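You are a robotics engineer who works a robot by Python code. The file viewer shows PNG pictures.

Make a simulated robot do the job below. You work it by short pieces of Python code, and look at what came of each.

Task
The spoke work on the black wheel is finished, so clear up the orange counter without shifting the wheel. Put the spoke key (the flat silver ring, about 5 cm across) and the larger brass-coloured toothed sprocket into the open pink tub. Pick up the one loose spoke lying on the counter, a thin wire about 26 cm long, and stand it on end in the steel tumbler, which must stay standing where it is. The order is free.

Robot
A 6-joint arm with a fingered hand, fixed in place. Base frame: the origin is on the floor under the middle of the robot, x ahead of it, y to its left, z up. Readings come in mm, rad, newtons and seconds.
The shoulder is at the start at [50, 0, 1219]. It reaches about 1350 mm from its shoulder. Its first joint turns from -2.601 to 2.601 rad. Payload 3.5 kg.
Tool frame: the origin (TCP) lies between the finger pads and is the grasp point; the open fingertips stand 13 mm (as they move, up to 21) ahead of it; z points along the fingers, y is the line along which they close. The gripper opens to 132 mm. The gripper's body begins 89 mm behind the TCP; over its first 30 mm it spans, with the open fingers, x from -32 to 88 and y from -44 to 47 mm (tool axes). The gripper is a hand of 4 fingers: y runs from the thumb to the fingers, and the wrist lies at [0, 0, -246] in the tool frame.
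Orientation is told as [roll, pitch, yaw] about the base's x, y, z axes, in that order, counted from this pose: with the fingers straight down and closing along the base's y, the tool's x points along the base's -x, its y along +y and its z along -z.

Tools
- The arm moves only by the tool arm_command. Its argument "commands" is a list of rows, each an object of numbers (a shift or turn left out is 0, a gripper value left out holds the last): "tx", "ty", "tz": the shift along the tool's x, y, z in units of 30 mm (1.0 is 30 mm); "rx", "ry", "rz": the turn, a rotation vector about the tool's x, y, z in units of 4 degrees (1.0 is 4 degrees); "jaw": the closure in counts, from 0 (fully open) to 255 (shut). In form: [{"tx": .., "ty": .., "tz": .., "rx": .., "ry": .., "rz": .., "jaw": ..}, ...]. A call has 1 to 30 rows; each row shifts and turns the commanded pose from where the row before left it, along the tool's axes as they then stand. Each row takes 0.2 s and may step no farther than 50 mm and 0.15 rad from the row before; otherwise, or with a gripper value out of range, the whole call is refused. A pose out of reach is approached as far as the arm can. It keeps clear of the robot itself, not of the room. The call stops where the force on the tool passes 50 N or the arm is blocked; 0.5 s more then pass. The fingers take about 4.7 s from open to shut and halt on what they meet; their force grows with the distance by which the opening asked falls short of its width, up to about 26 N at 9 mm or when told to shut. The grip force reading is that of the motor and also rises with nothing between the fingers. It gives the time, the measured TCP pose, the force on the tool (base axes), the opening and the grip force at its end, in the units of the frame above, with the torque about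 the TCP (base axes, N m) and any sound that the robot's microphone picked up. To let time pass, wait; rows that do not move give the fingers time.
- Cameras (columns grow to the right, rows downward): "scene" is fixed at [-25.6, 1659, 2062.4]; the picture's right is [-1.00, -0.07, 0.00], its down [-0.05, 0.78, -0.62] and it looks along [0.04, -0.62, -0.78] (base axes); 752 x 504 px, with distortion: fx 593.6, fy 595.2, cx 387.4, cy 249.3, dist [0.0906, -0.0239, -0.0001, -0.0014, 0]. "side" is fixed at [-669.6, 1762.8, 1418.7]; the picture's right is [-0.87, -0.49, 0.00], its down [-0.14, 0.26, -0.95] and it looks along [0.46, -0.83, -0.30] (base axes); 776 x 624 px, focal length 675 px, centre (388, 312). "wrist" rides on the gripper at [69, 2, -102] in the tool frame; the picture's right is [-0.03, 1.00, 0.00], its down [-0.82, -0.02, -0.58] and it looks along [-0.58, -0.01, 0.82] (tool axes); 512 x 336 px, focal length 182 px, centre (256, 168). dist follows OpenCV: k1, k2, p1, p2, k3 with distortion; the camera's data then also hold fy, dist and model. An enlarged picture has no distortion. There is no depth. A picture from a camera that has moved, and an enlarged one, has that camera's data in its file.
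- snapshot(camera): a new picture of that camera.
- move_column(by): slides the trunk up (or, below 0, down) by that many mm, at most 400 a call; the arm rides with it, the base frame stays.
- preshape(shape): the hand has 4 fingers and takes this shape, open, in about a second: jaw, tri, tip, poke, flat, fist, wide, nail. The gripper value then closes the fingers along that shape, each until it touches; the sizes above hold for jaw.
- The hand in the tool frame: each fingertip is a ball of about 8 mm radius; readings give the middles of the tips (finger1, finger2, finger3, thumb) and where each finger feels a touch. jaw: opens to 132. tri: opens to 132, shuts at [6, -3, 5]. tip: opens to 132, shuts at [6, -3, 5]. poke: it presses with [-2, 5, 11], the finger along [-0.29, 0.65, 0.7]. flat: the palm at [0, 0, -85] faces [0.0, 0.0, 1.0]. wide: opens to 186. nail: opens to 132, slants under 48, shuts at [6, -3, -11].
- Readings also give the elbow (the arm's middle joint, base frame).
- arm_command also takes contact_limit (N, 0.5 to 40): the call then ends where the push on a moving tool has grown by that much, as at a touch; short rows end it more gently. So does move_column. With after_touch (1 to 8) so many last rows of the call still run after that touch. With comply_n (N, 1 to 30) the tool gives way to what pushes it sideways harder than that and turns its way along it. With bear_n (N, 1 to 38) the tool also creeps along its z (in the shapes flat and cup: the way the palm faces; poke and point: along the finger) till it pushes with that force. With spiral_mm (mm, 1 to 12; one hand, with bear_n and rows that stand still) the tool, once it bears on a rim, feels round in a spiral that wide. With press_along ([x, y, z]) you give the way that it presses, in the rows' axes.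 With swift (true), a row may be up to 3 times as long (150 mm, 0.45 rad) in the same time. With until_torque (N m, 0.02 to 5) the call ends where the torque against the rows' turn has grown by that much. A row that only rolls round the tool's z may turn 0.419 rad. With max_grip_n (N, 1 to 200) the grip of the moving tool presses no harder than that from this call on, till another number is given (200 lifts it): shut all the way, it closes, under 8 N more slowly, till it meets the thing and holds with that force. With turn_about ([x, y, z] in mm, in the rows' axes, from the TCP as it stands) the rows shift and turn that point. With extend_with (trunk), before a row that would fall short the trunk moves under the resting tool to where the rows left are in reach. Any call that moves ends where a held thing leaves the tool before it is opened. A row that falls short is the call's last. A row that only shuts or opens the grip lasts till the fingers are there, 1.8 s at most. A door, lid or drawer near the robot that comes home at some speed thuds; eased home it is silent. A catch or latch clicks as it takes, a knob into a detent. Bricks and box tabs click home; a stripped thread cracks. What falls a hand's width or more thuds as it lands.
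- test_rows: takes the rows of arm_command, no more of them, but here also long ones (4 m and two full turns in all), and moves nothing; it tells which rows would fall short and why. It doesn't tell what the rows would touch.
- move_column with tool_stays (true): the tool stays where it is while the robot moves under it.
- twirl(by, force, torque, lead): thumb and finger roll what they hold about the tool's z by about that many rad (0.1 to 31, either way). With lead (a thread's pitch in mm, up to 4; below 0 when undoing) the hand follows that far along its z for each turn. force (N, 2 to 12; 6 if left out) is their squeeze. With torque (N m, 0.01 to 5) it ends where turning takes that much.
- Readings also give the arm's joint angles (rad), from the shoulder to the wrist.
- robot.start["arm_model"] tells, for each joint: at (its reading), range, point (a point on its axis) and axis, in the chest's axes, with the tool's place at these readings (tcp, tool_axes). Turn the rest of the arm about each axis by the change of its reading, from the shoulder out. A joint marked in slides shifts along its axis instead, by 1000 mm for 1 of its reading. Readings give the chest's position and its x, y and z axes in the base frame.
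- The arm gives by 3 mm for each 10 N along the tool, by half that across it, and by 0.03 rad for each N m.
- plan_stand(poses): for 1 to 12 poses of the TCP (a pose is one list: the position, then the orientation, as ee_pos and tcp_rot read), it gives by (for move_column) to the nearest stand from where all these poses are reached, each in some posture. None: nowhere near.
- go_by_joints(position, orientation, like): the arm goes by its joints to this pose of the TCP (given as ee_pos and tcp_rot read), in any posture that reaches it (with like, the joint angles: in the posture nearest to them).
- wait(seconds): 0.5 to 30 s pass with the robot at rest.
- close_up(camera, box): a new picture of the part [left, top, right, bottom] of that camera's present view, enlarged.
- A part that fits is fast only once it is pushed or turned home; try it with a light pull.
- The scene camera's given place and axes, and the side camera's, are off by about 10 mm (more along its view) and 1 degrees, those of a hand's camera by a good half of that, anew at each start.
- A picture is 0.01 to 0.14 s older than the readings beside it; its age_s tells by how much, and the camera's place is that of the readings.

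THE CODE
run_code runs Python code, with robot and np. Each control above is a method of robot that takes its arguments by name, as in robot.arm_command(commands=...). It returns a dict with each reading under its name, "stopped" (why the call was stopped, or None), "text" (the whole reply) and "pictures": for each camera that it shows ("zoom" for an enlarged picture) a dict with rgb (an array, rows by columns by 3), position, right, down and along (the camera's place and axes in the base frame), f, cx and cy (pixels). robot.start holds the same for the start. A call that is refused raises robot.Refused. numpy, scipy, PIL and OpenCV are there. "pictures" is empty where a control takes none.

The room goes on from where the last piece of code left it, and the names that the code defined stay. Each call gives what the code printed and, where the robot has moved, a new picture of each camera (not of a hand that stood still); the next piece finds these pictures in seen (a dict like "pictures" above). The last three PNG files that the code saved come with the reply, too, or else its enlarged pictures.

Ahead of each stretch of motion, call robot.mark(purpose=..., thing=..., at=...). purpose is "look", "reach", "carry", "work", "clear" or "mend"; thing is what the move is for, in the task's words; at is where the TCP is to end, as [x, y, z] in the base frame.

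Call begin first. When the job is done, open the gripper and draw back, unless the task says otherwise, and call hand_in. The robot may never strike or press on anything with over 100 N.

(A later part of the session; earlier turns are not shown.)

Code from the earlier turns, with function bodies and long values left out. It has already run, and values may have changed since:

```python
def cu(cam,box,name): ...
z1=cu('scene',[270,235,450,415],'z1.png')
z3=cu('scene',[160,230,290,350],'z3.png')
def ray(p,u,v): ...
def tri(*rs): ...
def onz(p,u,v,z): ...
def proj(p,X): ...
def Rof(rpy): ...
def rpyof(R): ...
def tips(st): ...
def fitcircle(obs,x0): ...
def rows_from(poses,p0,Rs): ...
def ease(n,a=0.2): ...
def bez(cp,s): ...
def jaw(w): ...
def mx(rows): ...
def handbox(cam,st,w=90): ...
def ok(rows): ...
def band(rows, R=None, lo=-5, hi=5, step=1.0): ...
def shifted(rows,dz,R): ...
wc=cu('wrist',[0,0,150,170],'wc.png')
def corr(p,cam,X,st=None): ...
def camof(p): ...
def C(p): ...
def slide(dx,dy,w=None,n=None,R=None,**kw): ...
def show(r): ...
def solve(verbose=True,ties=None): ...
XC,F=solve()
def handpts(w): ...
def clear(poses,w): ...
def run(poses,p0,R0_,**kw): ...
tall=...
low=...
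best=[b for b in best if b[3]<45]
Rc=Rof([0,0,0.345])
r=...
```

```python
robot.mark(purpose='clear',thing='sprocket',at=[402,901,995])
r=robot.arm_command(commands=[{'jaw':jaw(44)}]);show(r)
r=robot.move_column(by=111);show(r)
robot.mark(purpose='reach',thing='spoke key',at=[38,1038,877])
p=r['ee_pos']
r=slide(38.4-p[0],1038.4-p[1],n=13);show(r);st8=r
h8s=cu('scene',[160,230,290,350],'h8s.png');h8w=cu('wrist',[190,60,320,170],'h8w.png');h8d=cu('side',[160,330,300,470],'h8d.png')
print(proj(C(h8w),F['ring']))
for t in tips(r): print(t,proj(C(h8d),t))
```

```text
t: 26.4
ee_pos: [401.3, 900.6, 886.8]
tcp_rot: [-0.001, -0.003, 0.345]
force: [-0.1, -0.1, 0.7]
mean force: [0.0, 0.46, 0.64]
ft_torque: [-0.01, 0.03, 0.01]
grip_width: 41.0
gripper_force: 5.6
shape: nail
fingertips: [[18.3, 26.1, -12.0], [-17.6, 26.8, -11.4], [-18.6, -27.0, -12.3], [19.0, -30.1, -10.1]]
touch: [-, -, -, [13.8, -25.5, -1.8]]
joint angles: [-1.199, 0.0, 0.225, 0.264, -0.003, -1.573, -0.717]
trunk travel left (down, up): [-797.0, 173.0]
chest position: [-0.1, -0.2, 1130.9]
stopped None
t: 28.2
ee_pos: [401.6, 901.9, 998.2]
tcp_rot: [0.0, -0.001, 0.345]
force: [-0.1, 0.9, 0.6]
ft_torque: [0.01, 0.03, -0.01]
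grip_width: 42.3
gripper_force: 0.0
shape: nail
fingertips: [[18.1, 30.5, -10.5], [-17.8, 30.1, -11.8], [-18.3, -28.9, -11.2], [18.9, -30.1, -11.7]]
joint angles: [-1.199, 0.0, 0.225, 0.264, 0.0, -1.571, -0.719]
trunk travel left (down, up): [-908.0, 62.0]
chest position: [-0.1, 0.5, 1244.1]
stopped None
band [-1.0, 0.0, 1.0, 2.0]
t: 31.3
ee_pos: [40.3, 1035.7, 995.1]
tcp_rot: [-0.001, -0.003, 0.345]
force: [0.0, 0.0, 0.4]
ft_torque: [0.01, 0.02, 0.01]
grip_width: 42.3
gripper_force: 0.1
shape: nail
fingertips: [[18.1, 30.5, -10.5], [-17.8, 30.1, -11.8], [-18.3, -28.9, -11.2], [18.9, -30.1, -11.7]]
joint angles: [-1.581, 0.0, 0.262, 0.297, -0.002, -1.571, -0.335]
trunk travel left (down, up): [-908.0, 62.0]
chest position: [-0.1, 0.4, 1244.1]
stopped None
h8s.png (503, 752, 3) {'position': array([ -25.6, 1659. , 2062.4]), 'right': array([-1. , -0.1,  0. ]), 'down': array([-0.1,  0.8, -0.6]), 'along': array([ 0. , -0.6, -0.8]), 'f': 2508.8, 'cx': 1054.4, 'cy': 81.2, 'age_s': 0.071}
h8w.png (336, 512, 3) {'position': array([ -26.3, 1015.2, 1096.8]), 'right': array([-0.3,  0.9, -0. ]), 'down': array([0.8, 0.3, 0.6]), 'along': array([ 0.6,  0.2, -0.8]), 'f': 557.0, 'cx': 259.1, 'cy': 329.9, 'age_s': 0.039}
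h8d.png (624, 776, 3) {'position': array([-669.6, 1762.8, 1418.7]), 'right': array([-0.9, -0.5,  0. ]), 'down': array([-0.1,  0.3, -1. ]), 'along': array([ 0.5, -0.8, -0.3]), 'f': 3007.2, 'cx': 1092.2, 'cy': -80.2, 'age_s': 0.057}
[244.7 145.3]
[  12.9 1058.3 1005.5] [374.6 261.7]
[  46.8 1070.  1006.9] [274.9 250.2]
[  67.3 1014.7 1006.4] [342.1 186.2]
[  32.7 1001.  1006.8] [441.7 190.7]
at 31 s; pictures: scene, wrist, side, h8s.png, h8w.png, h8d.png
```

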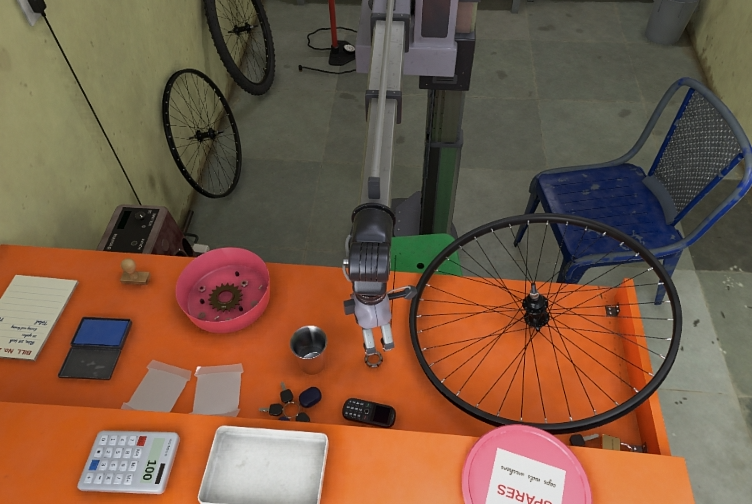

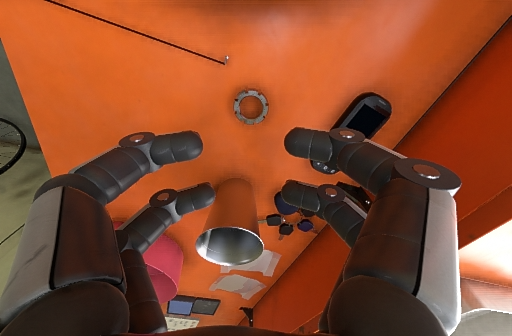

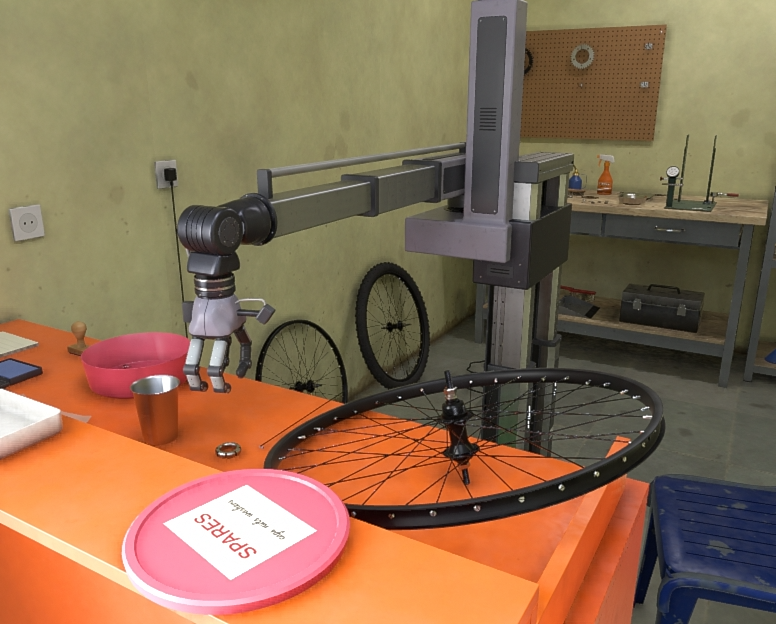

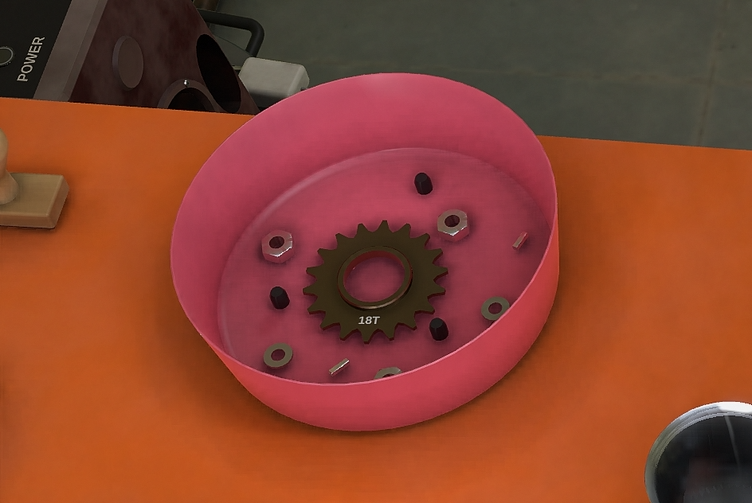

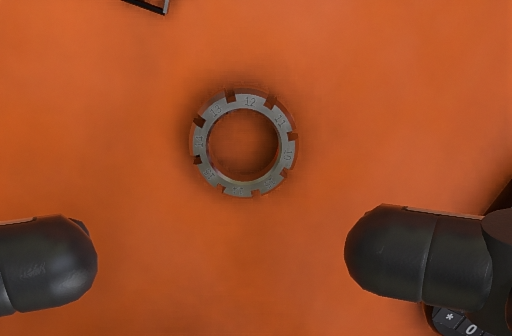

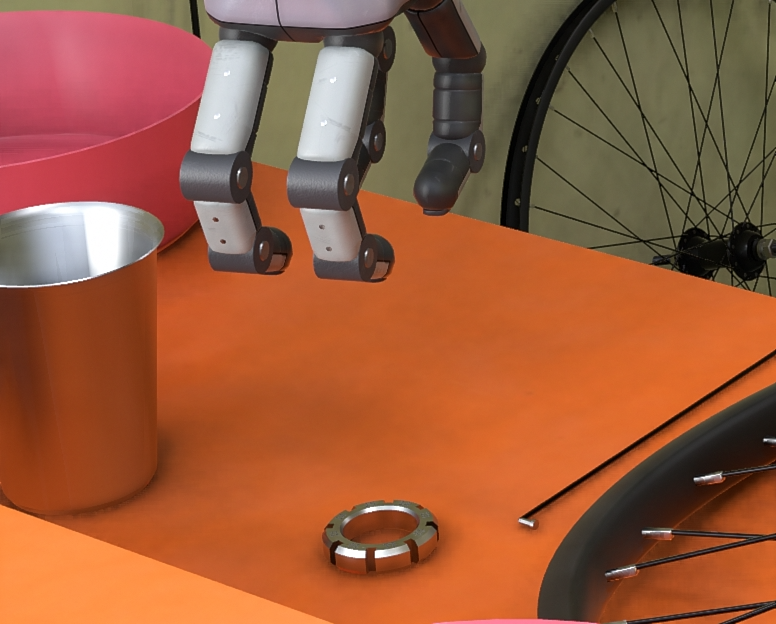

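```python
w8=seen['wrist']
robot.mark(purpose='reach',thing='spoke key',at=[38,1038,877])
r=slide(-2.5,2.8,w=48,n=2);show(r)
r=robot.move_column(by=-97);show(r);st9=r
h9w=cu('wrist',[160,90,340,230],'h9w.png');h9d=cu('side',[180,400,290,480],'h9d.png')
print(proj(C(h9w),F['ring']))
```

```text
band [-3.0, -2.0, -1.0, 0.0, 1.0, 2.0]
t: 32.1
ee_pos: [38.0, 1038.9, 998.2]
tcp_rot: [0.0, -0.001, 0.345]
force: [0.1, 0.3, 1.0]
ft_torque: [0.0, 0.0, 0.0]
grip_width: 48.1
gripper_force: 0.1
shape: nail
fingertips: [[17.6, 32.0, -11.2], [-17.5, 31.5, -10.6], [-18.2, -32.0, -10.3], [19.7, -32.4, -11.8]]
joint angles: [-1.583, 0.0, 0.262, 0.297, -0.002, -1.571, -0.333]
trunk travel left (down, up): [-908.0, 62.0]
chest position: [-0.1, 0.3, 1244.1]
stopped None
t: 33.5
ee_pos: [37.0, 1039.4, 896.5]
tcp_rot: [0.0, -0.001, 0.345]
force: [0.1, 0.3, -0.4]
ft_torque: [-0.04, -0.01, 0.02]
grip_width: 48.1
gripper_force: 0.0
shape: nail
fingertips: [[17.6, 32.0, -11.2], [-17.5, 31.5, -10.6], [-18.2, -32.0, -10.3], [19.7, -32.4, -11.8]]
joint angles: [-1.583, 0.0, 0.262, 0.297, 0.0, -1.571, -0.333]
trunk travel left (down, up): [-811.0, 159.0]
chest position: [-0.1, 0.6, 1145.0]
stopped None
h9w.png (336, 512, 3) {'position': array([ -28.5, 1017.7,  999.1]), 'right': array([-0.3,  0.9, -0. ]), 'down': array([0.8, 0.3, 0.6]), 'along': array([ 0.5,  0.2, -0.8]), 'f': 437.7, 'cx': 270.4, 'cy': 187.2, 'age_s': 0.022}
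h9d.png (624, 776, 3) {'position': array([-669.6, 1762.8, 1418.7]), 'right': array([-0.9, -0.5,  0. ]), 'down': array([-0.1,  0.3, -1. ]), 'along': array([ 0.5, -0.8, -0.3]), 'f': 4759.6, 'cx': 1467.3, 'cy': -591.0, 'age_s': 0.073}
[242.9 153. ]
at 34 s; pictures: scene, wrist, side, h9w.png, h9d.png
```

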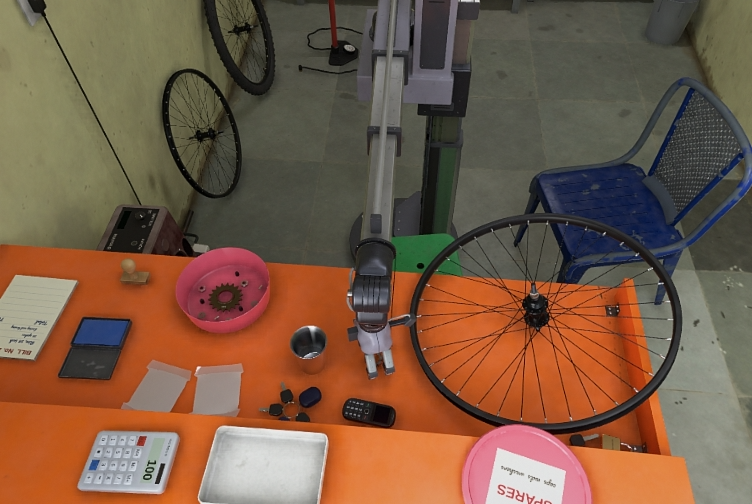

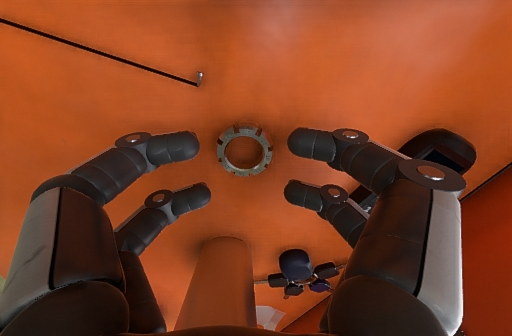

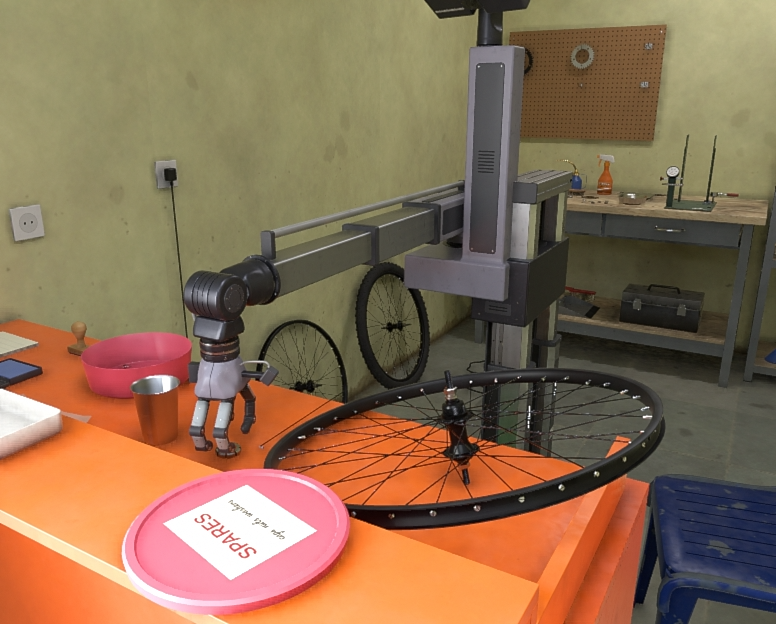

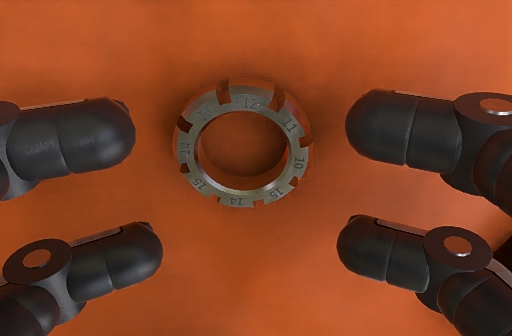

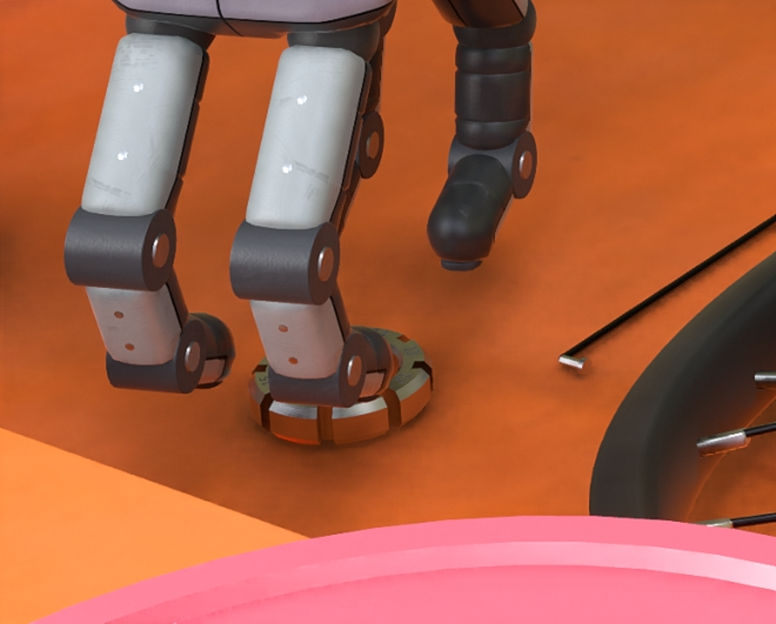

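```python
r=robot.move_column(by=-24,contact_limit=3);show(r)
if r['ee_pos'][2]<879:
    r=robot.arm_command(commands=[{'jaw':255}],max_grip_n=10);show(r)
h9w=cu('wrist',[160,90,340,230],'h9w.png');h9d=cu('side',[180,400,290,480],'h9d.png')
```

```text
t: 35.9
ee_pos: [37.5, 1038.6, 875.7]
tcp_rot: [0.0, -0.003, 0.345]
force: [0.0, 0.4, 2.3]
ft_torque: [0.02, 0.0, 0.0]
grip_width: 48.4
gripper_force: 0.0
shape: nail
fingertips: [[17.6, 32.0, -11.2], [-17.5, 31.5, -10.6], [-18.2, -32.0, -10.3], [19.7, -32.4, -11.8]]
touch: [[18.4, 28.1, -2.6], [-18.6, 28.3, -1.7], [-17.9, -28.2, -1.1], -]
joint angles: [-1.583, 0.0, 0.262, 0.297, 0.0, -1.571, -0.333]
trunk travel left (down, up): [-788.0, 182.0]
chest position: [0.2, -0.7, 1122.5]
stopped: the force on the tool changed by as much as was asked; the commanded pose is now the measured one
stopped the force on the tool changed by as much as was asked; the commanded pose is now the measured one
t: 37.8
ee_pos: [37.4, 1038.7, 875.5]
tcp_rot: [0.0, -0.001, 0.345]
force: [0.1, 0.4, -0.5]
mean force: [0.04, -0.05, 0.77]
ft_torque: [0.02, 0.01, 0.05]
grip_width: 23.5
gripper_force: 7.0
shape: nail
fingertips: [[18.2, 19.6, -11.2], [-17.6, 17.5, -10.5], [-17.6, -20.8, -10.9], [18.8, -21.0, -11.0]]
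touch: [[13.8, 14.3, -4.9], [-14.2, 13.8, -5.5], [-14.4, -15.2, -5.0], [13.9, -15.7, -6.0]]
joint angles: [-1.583, 0.0, 0.262, 0.297, -0.002, -1.571, -0.333]
trunk travel left (down, up): [-788.0, 182.0]
chest position: [0.2, -0.6, 1122.5]
stopped None
h9w.png (336, 512, 3) {'position': array([ -29.5, 1016.5,  976.7]), 'right': array([-0.3,  0.9, -0. ]), 'down': array([0.8, 0.3, 0.6]), 'along': array([ 0.5,  0.2, -0.8]), 'f': 437.7, 'cx': 270.4, 'cy': 187.2, 'age_s': 0.018}
h9d.png (624, 776, 3) {'position': array([-669.6, 1762.8, 1418.7]), 'right': array([-0.9, -0.5,  0. ]), 'down': array([-0.1,  0.3, -1. ]), 'along': array([ 0.5, -0.8, -0.3]), 'f': 4759.6, 'cx': 1467.3, 'cy': -591.0, 'age_s': 0.102}
at 38 s; pictures: scene, wrist, side, h9w.png, h9d.png
```

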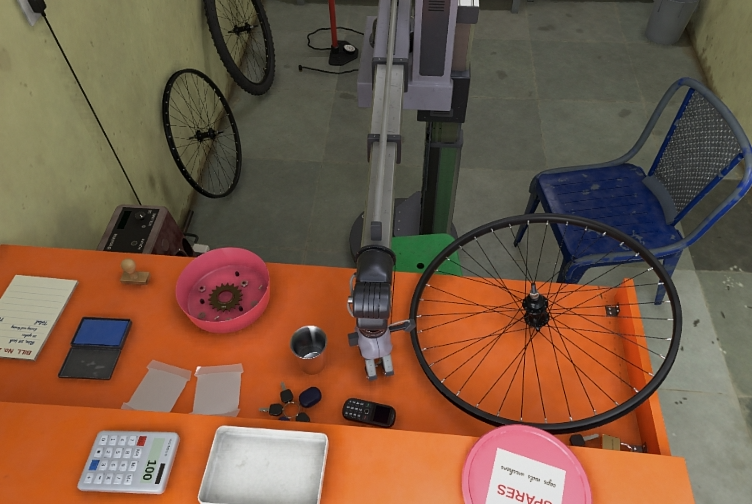

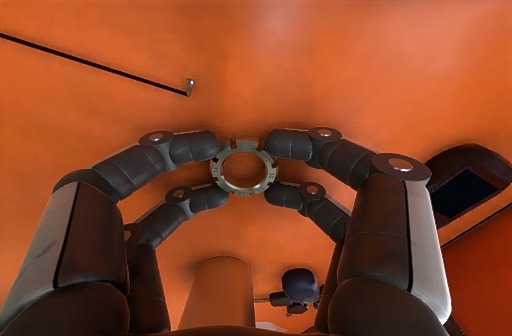

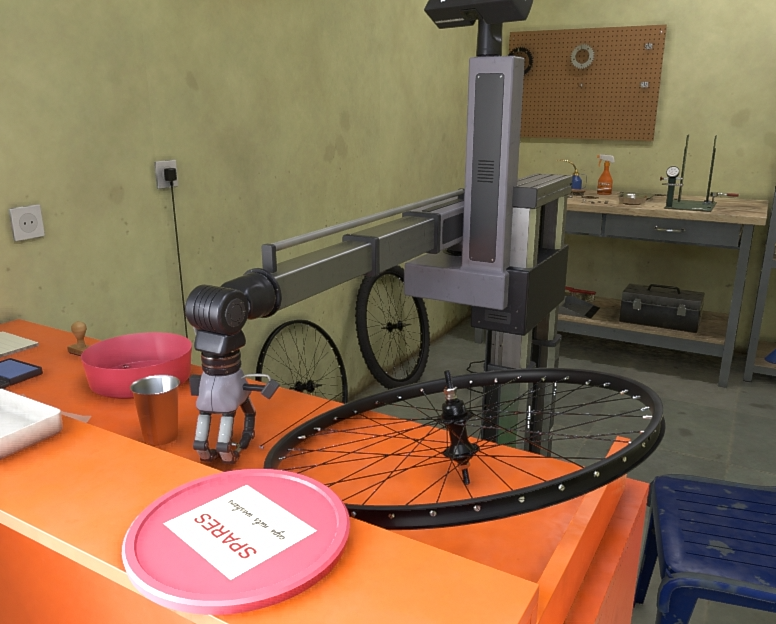

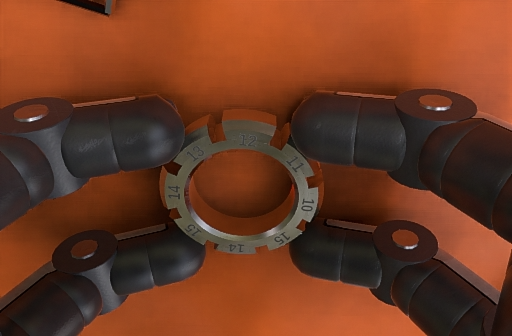

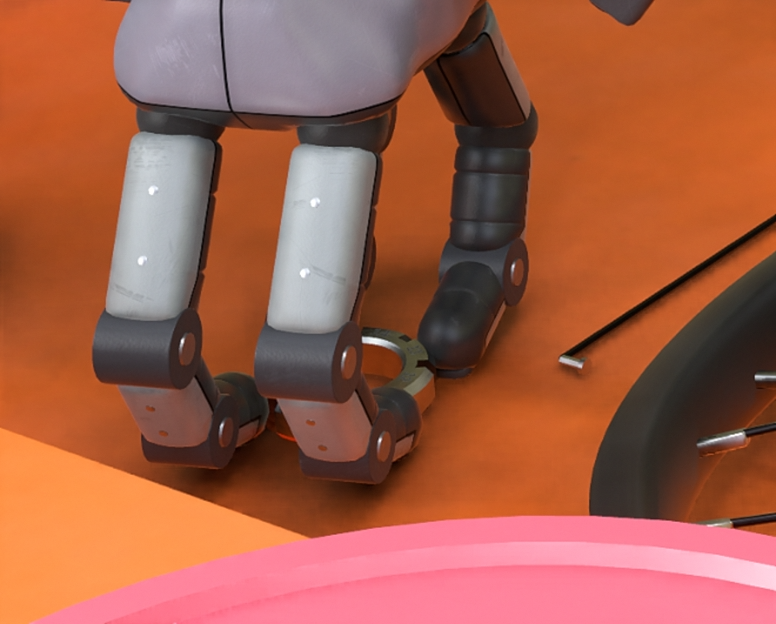

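```python
w10=seen['wrist']
bs=onz(C(h8s),376,277,892);print(bs)
def held(r): return r['stopped'] is None and r['grip_width']>18 and r.get('touch') and sum(t is not None for t in r['touch'])>=3
robot.mark(purpose='carry',thing='spoke key',at=[float(bs[0]),float(bs[1]),890])
r=robot.move_column(by=12,contact_limit=15);show(r)
if held(r):
    r=robot.move_column(by=108);show(r)
if held(r):
    p=r['ee_pos'];r=slide(bs[0]-p[0],bs[1]+1-p[1],n=16);show(r)
if held(r) and abs(r['ee_pos'][0]-bs[0])<5:
    r=robot.move_column(by=-92);show(r)
h11w=cu('wrist',[160,90,340,230],'h11w.png');h11s=cu('scene',[160,230,290,350],'h11s.png')
```

```text
[401.1 899.  892. ]
t: 39.1
ee_pos: [36.7, 1039.8, 888.9]
tcp_rot: [0.0, -0.001, 0.345]
force: [0.2, -0.1, -0.4]
ft_torque: [0.01, 0.01, -0.04]
grip_width: 23.4
gripper_force: 6.3
shape: nail
fingertips: [[18.2, 19.6, -11.2], [-17.6, 17.5, -10.5], [-17.6, -20.8, -10.9], [18.8, -21.0, -11.0]]
touch: [[14.3, 13.7, -5.2], [-14.3, 12.7, -4.2], [-14.5, -15.6, -5.7], [13.5, -16.5, -5.3]]
joint angles: [-1.583, 0.0, 0.262, 0.297, 0.0, -1.571, -0.333]
trunk travel left (down, up): [-800.0, 170.0]
chest position: [-0.8, 0.1, 1135.4]
stopped None
t: 40.8
ee_pos: [38.6, 1038.8, 995.0]
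tcp_rot: [0.0, -0.001, 0.345]
force: [-0.5, -0.1, -0.3]
ft_torque: [-0.01, -0.04, -0.01]
grip_width: 23.4
gripper_force: 7.3
shape: nail
fingertips: [[18.2, 19.6, -11.2], [-17.6, 17.5, -10.5], [-17.6, -20.8, -10.9], [18.8, -21.0, -11.0]]
touch: [[14.4, 13.5, -5.2], [-13.8, 13.0, -5.1], [-13.8, -15.2, -4.8], [14.1, -15.7, -5.6]]
joint angles: [-1.583, 0.0, 0.262, 0.297, 0.0, -1.571, -0.333]
trunk travel left (down, up): [-908.0, 62.0]
chest position: [-0.1, -0.0, 1242.8]
stopped None
band [-1.0, 0.0, 1.0]
t: 44.3
ee_pos: [400.0, 901.0, 997.0]
tcp_rot: [0.0, -0.001, 0.345]
force: [-0.4, 0.4, -0.7]
ft_torque: [-0.03, 0.03, -0.02]
grip_width: 23.4
gripper_force: 6.7
shape: nail
fingertips: [[18.2, 19.6, -11.2], [-17.6, 17.5, -10.5], [-17.6, -20.8, -10.9], [18.8, -21.0, -11.0]]
touch: [[13.7, 13.8, -5.0], [-13.6, 12.2, -4.7], [-13.8, -14.4, -5.0], [13.8, -15.9, -5.3]]
joint angles: [-1.199, 0.0, 0.227, 0.258, 0.0, -1.571, -0.717]
trunk travel left (down, up): [-908.0, 62.0]
chest position: [0.9, 0.2, 1243.2]
stopped None
t: 45.9
ee_pos: [400.8, 899.4, 904.4]
tcp_rot: [0.0, -0.001, 0.345]
force: [0.1, -0.4, -0.1]
ft_torque: [0.0, 0.0, -0.02]
grip_width: 23.4
gripper_force: 7.1
shape: nail
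fingertips: [[18.2, 19.6, -11.2], [-17.6, 17.5, -10.5], [-17.6, -20.8, -10.9], [18.8, -21.0, -11.0]]
touch: [[13.8, 14.8, -4.7], [-13.4, 13.3, -4.9], [-13.8, -15.4, -4.2], [14.3, -16.1, -6.5]]
joint angles: [-1.201, 0.0, 0.227, 0.258, 0.0, -1.571, -0.717]
trunk travel left (down, up): [-816.0, 154.0]
chest position: [-1.2, 0.9, 1150.8]
stopped None
h11w.png (336, 512, 3) {'position': array([ 333.3,  878.2, 1005.7]), 'right': array([-0.3,  0.9, -0. ]), 'down': array([0.8, 0.3, 0.6]), 'along': array([ 0.5,  0.2, -0.8]), 'f': 437.7, 'cx': 270.4, 'cy': 187.2, 'age_s': 0.021}
h11s.png (503, 752, 3) {'position': array([ -25.6, 1659. , 2062.4]), 'right': array([-1. , -0.1,  0. ]), 'down': array([-0.1,  0.8, -0.6]), 'along': array([ 0. , -0.6, -0.8]), 'f': 2508.8, 'cx': 1054.4, 'cy': 81.2, 'age_s': 0.053}
at 46 s; pictures: scene, wrist, side, h11w.png, h11s.png
```

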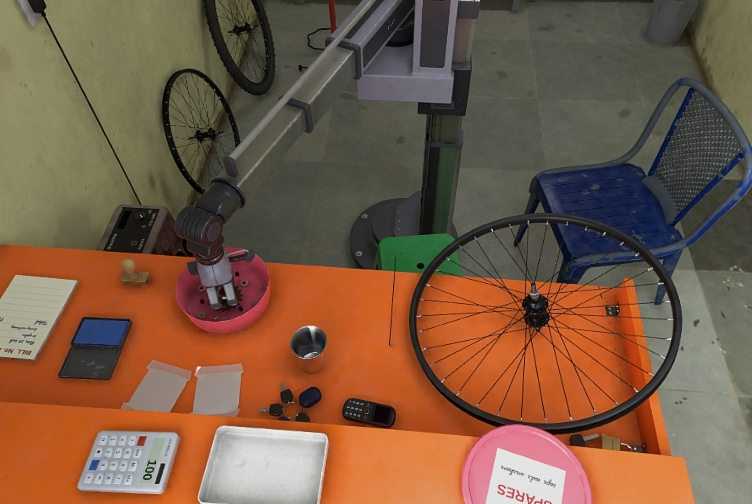

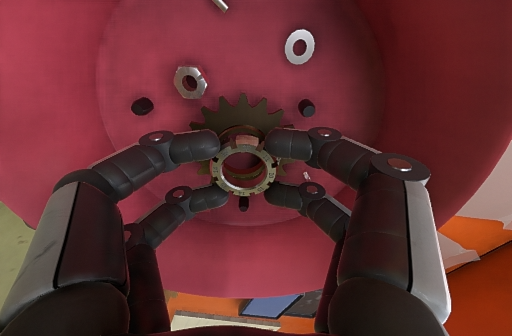

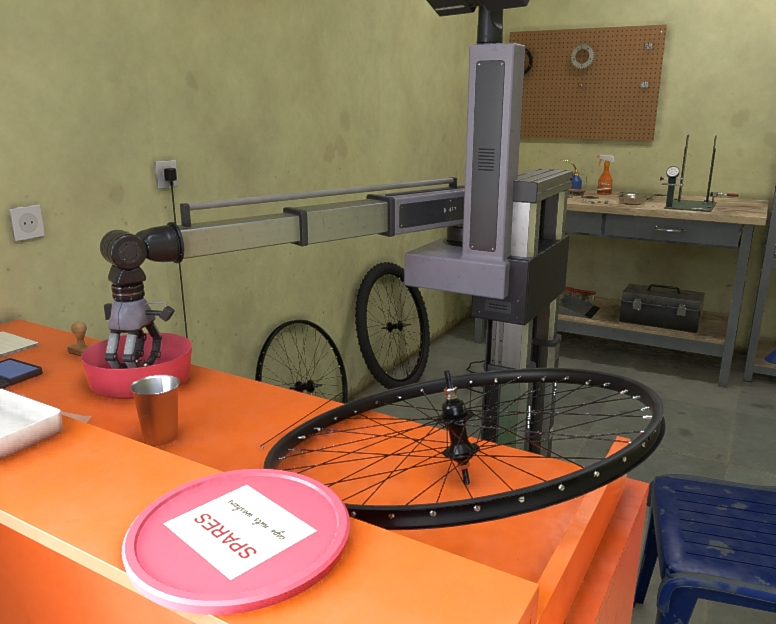

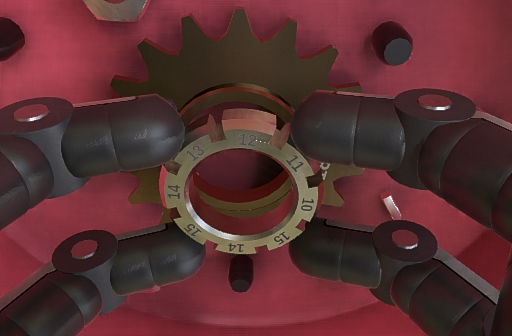

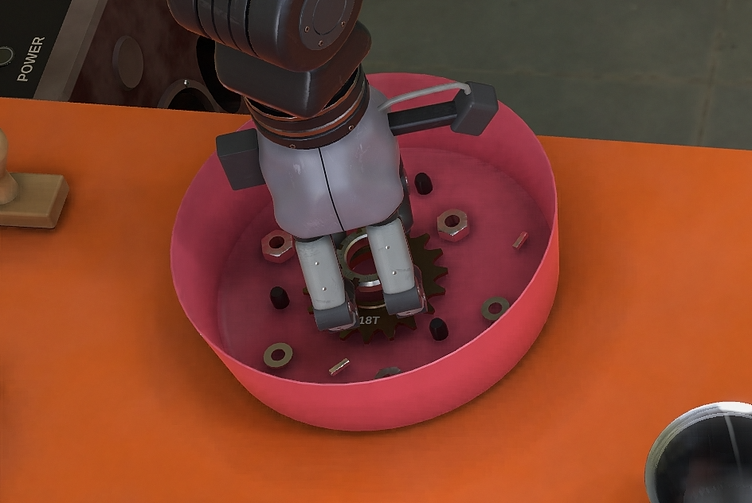

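```python
r=robot.move_column(by=-18,contact_limit=2);show(r)
if r['ee_pos'][2]<896:
    robot.mark(purpose='clear',thing='spoke key',at=[401,900,982])
    r=robot.arm_command(commands=[{'jaw':jaw(44)}]);show(r)
    r=robot.move_column(by=float(982-r['ee_pos'][2]));show(r)
h12s=cu('scene',[160,230,290,350],'h12s.png');sa=cu('scene',[365,245,435,295],'sa.png');sb=cu('side',[250,370,380,470],'sb.png')
```

```text
t: 47.6
ee_pos: [400.8, 900.9, 890.8]
tcp_rot: [-0.001, -0.003, 0.345]
force: [-0.1, -0.1, 0.3]
ft_torque: [-0.02, -0.02, 0.03]
grip_width: 23.4
gripper_force: 6.9
shape: nail
fingertips: [[18.3, 18.8, -10.0], [-17.6, 17.5, -10.5], [-17.6, -20.8, -10.9], [18.8, -21.0, -11.0]]
touch: [[13.9, 13.6, -4.5], [-14.1, 13.1, -5.1], [-14.0, -15.8, -5.6], [13.9, -15.8, -6.0]]
joint angles: [-1.201, 0.0, 0.227, 0.258, -0.003, -1.571, -0.716]
trunk travel left (down, up): [-801.0, 169.0]
chest position: [-0.1, 0.5, 1135.1]
stopped: the force on the tool changed by as much as was asked; the commanded pose is now the measured one
stopped the force on the tool changed by as much as was asked; the commanded pose is now the measured one
t: 49.1
ee_pos: [401.0, 901.0, 890.6]
tcp_rot: [0.0, -0.001, 0.345]
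force: [0.0, 0.2, 0.1]
mean force: [-0.13, 0.32, 0.93]
ft_torque: [0.02, 0.0, 0.0]
grip_width: 43.2
gripper_force: 0.0
shape: nail
fingertips: [[18.0, 29.8, -11.2], [-18.2, 30.0, -11.5], [-18.0, -31.0, -10.6], [18.9, -29.9, -11.3]]
joint angles: [-1.201, 0.0, 0.227, 0.258, 0.0, -1.571, -0.717]
trunk travel left (down, up): [-801.0, 169.0]
chest position: [-0.0, 0.7, 1135.1]
stopped None
t: 50.7
ee_pos: [400.3, 901.0, 981.1]
tcp_rot: [0.0, -0.001, 0.345]
force: [-0.4, -0.5, -0.1]
ft_torque: [0.0, -0.02, 0.0]
grip_width: 43.3
gripper_force: 0.0
shape: nail
fingertips: [[18.0, 29.8, -11.2], [-18.2, 30.0, -11.5], [-17.5, -29.5, -11.3], [18.9, -29.9, -11.3]]
joint angles: [-1.201, 0.0, 0.227, 0.258, 0.0, -1.571, -0.717]
trunk travel left (down, up): [-893.0, 77.0]
chest position: [1.0, 0.0, 1227.6]
stopped None
h12s.png (503, 752, 3) {'position': array([ -25.6, 1659. , 2062.4]), 'right': array([-1. , -0.1,  0. ]), 'down': array([-0.1,  0.8, -0.6]), 'along': array([ 0. , -0.6, -0.8]), 'f': 2508.8, 'cx': 1054.4, 'cy': 81.2, 'age_s': 0.043}
sa.png (503, 752, 3) {'position': array([ -25.6, 1659. , 2062.4]), 'right': array([-1. , -0.1,  0. ]), 'down': array([-0.1,  0.8, -0.6]), 'along': array([ 0. , -0.6, -0.8]), 'f': 5993.0, 'cx': 249.0, 'cy': 43.4, 'age_s': 0.043}
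sb.png (624, 776, 3) {'position': array([-669.6, 1762.8, 1418.7]), 'right': array([-0.9, -0.5,  0. ]), 'down': array([-0.1,  0.3, -1. ]), 'along': array([ 0.5, -0.8, -0.3]), 'f': 4027.3, 'cx': 823.8, 'cy': -332.7, 'age_s': 0.096}
at 51 s; pictures: scene, wrist, side, h12s.png, sa.png, sb.png
```

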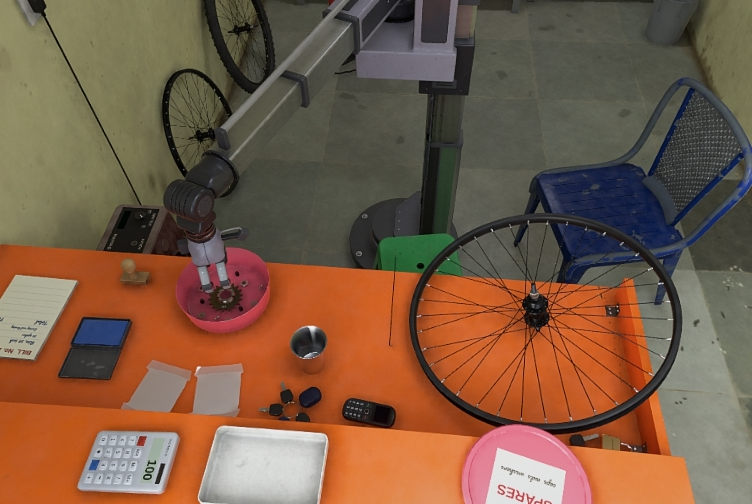

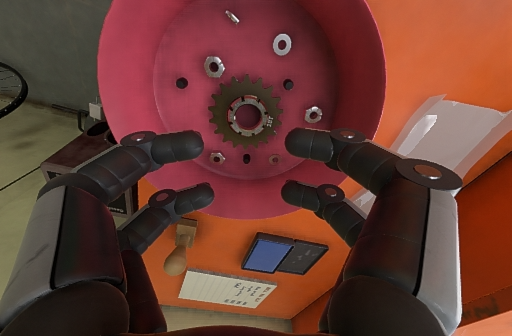

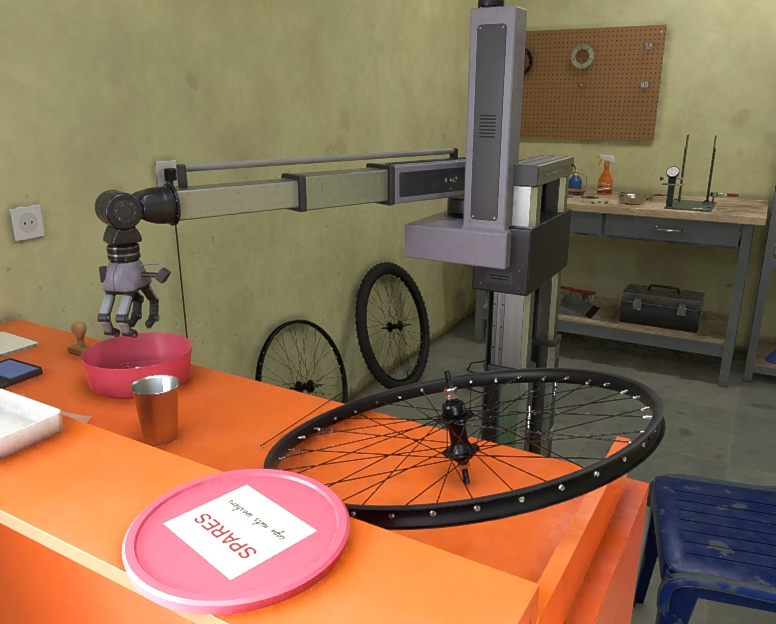

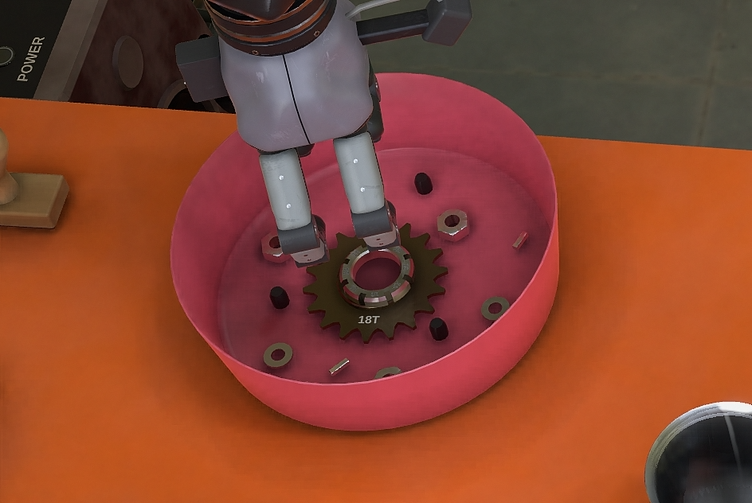

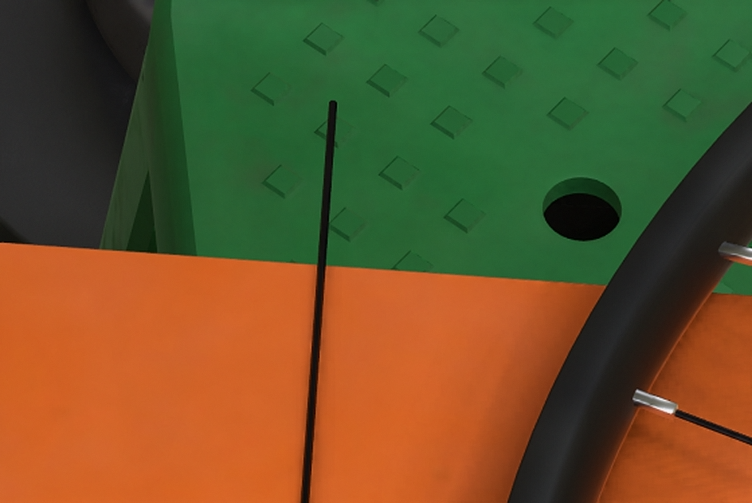

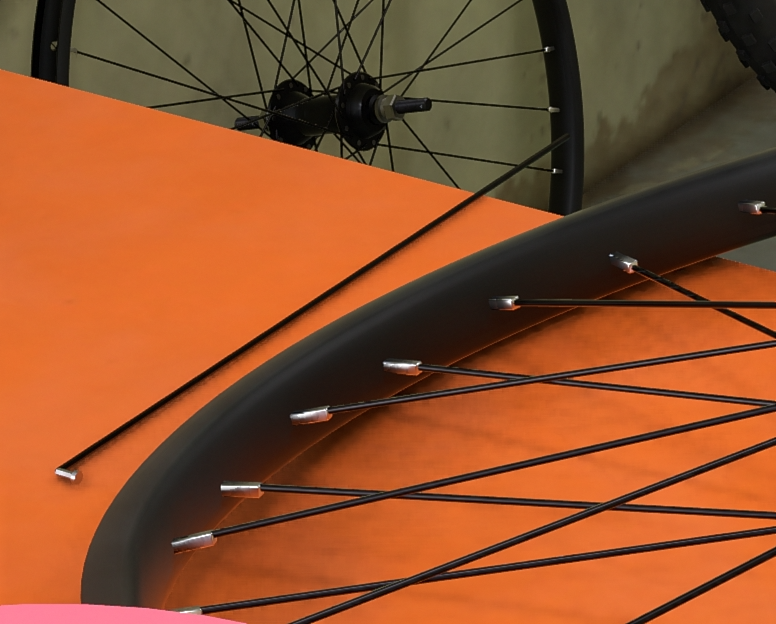

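```python
E=onz(C(sa),333,101,879.5);G=onz(C(sa),321,264,878.3);print(E,G,onz(C(sb),566,137,879.5),onz(C(sb),477,195,879.5))
for u,v in [(565,90),(533,150),(518,200),(515,260)]: print('rim',onz(C(z1),u,v,895))
robot.mark(purpose='reach',thing='spoke',at=[6.5,763,880])
r=robot.preshape(shape='jaw');show(r)
p0=np.array(r['ee_pos']);p1=np.array([6.5,762.5,p0[2]])
s=ease(20,0.25)
poses=[(p0+(p1-p0)*a,Rof([0,0,0.345+(np.pi/2+0.002-0.345)*a]),jaw(132+(26-132)*min(1,(i+1)/18))) for i,a in enumerate(s)]
r=run(poses,p0,Rc);Rc=Rof([0,0,np.pi/2]);show(r);st13=r
h13w=cu('wrist',[170,40,340,200],'h13w.png');h13s=cu('scene',[345,200,445,290],'h13s.png');h13d=cu('side',[290,290,400,420],'h13d.png')
print(proj(C(h13w),E),proj(C(h13w),G))
for t in tips(r): print(t,proj(C(h13s),t),proj(C(h13d),t),proj(C(h13w),t))
```

```text
[  6.4 740.2 879.5] [  6.5 790.3 878.3] [  7.5 739.6 879.5] [  7.9 791.4 879.5]
rim [-74.  784.3 895. ]
rim [-48.3 849.8 895. ]
rim [-37.7 901.1 895. ]
rim [-37.7 959.  895. ]
t: 51.6
ee_pos: [400.2, 900.9, 981.3]
tcp_rot: [0.0, -0.001, 0.345]
force: [-0.3, 0.5, 0.8]
ft_torque: [0.0, 0.0, -0.01]
grip_width: 127.2
gripper_force: 0.0
shape: jaw
fingertips: [[17.9, 74.1, 6.3], [-17.6, 73.7, 6.6], [-17.6, -72.9, 5.9], [18.7, -71.5, 6.0]]
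joint angles: [-1.201, 0.0, 0.227, 0.258, 0.0, -1.571, -0.717]
trunk travel left (down, up): [-893.0, 77.0]
chest position: [1.0, -0.1, 1227.7]
stopped None
band [-2.0, -1.0, 0.0, 1.0] (np.float64(25.457929861412254), np.float64(0.07490009641659832))
t: 53.5
ee_pos: [283.4, 860.8, 981.0]
tcp_rot: [0.003, -0.001, 0.708]
force: [-0.3, 0.2, -0.5]
ft_torque: [0.0, 0.01, -0.01]
grip_width: 96.7
gripper_force: 2.5
shape: jaw
fingertips: [[18.3, 55.8, 5.2], [-18.5, 54.6, 5.4], [-17.7, -54.5, 4.5], [18.2, -56.4, 6.0]]
joint angles: [-1.306, 0.0, 0.19, 0.22, 0.003, -1.569, -0.974]
out of reach, approached as far as the arm can: row 7 (row 7: the arm can't take that pose from this posture; short by 9.0 mm and 0.017 rad)
trunk travel left (down, up): [-893.0, 77.0]
chest position: [1.2, 0.0, 1227.7]
stopped None
h13w.png (336, 512, 3) {'position': array([ 230.4,  816.2, 1081. ]), 'right': array([-0.6,  0.8,  0. ]), 'down': array([0.6, 0.5, 0.6]), 'along': array([ 0.4,  0.4, -0.8]), 'f': 383.0, 'cx': 258.1, 'cy': 268.8, 'age_s': 0.015}
h13s.png (503, 752, 3) {'position': array([ -25.6, 1659. , 2062.4]), 'right': array([-1. , -0.1,  0. ]), 'down': array([-0.1,  0.8, -0.6]), 'along': array([ 0. , -0.6, -0.8]), 'f': 3329.4, 'cx': 333.2, 'cy': 275.6, 'age_s': 0.046}
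h13d.png (624, 776, 3) {'position': array([-669.6, 1762.8, 1418.7]), 'right': array([-0.9, -0.5,  0. ]), 'down': array([-0.1,  0.3, -1. ]), 'along': array([ 0.5, -0.8, -0.3]), 'f': 3238.5, 'cx': 594.4, 'cy': 105.6, 'age_s': 0.099}
[ 1116.8 -3347.5] [ 1084.8 -1801.2]
[233.2 891.3 975.9] [-197.5  426.8] [-310.4  279.7] [429.7 182.9]
[261.9 914.3 975.8] [-277.9  469.7] [-407.4  285.4] [401.8 284.5]
[332.3 830.9 976.4] [-409.2  296.2] [-382.4  194.7] [ 83.9 294. ]
[306.2 806.1 974.8] [-335.6  255.5] [-294.1  191.5] [ 43.  195.5]
at 54 s; pictures: scene, wrist, side, h13w.png, h13s.png, h13d.png
```

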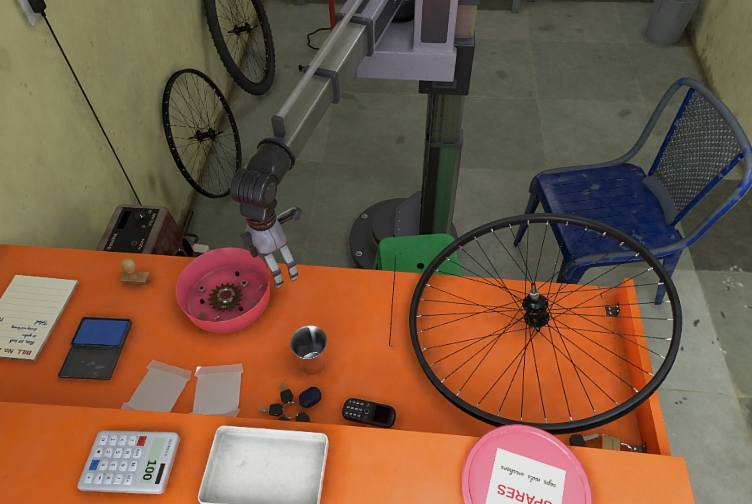

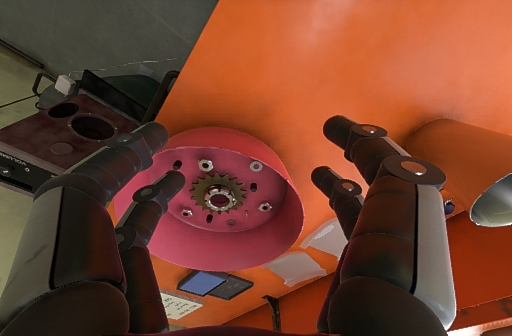

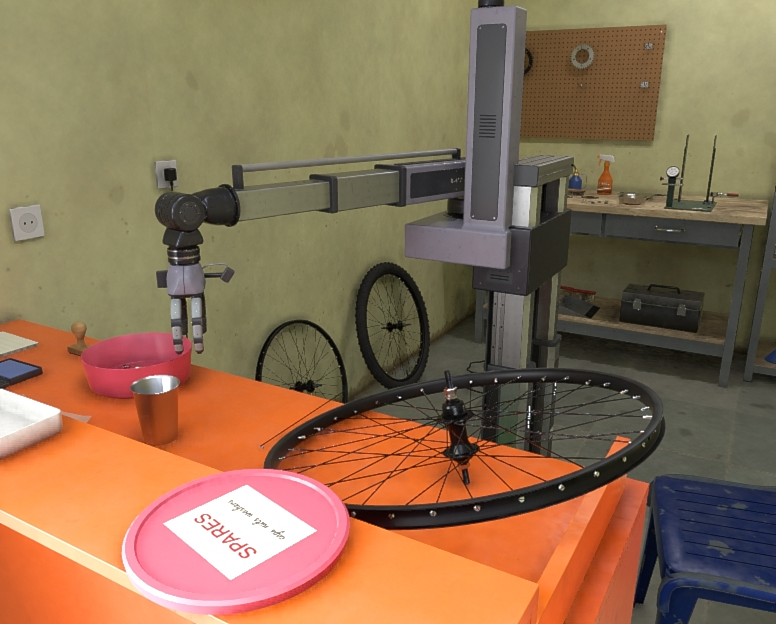

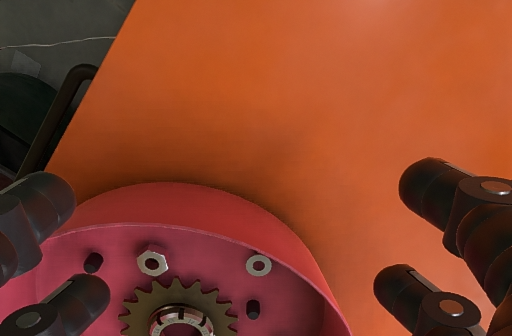

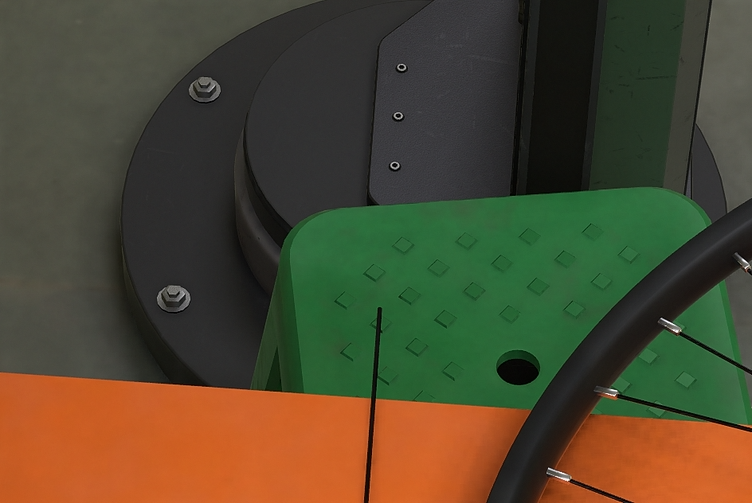

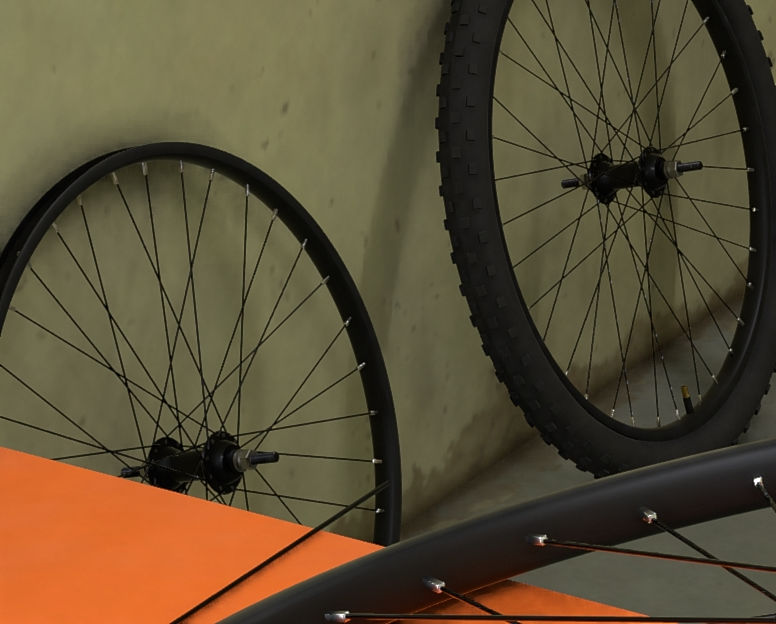

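```python
Rc=Rof([0,0,0.708])
for d in [(200,0),(-100,0),(0,100),(0,-200)]:
    print(d,''.join('#' if ok([{'tx':d[0]/30,'ty':d[1]/30,'tz':float(-dz/30)}]) else '.' for dz in np.arange(-5,5.1,0.5)))
p0=np.array(r['ee_pos']);p1=np.array([6.7,762.5,p0[2]])
s=ease(15,0.25)
poses=[(p0+(p1-p0)*a,Rof([0,0,0.708+(np.pi/2+0.002-0.708)*a]),jaw(95+(26-95)*min(1,(i+1)/13))) for i,a in enumerate(s)]
rows=rows_from(poses,p0,Rc);print(band(rows,Rc,-5,5,0.5))
```

```text
(200, 0) ....#########........
(-100, 0) ...##########........
(0, 100) ...##########........
(0, -200) ....#########........
[-3.0, -2.5, -2.0, -1.5, -1.0]
at 54 s; pictures: scene, wrist, side
```

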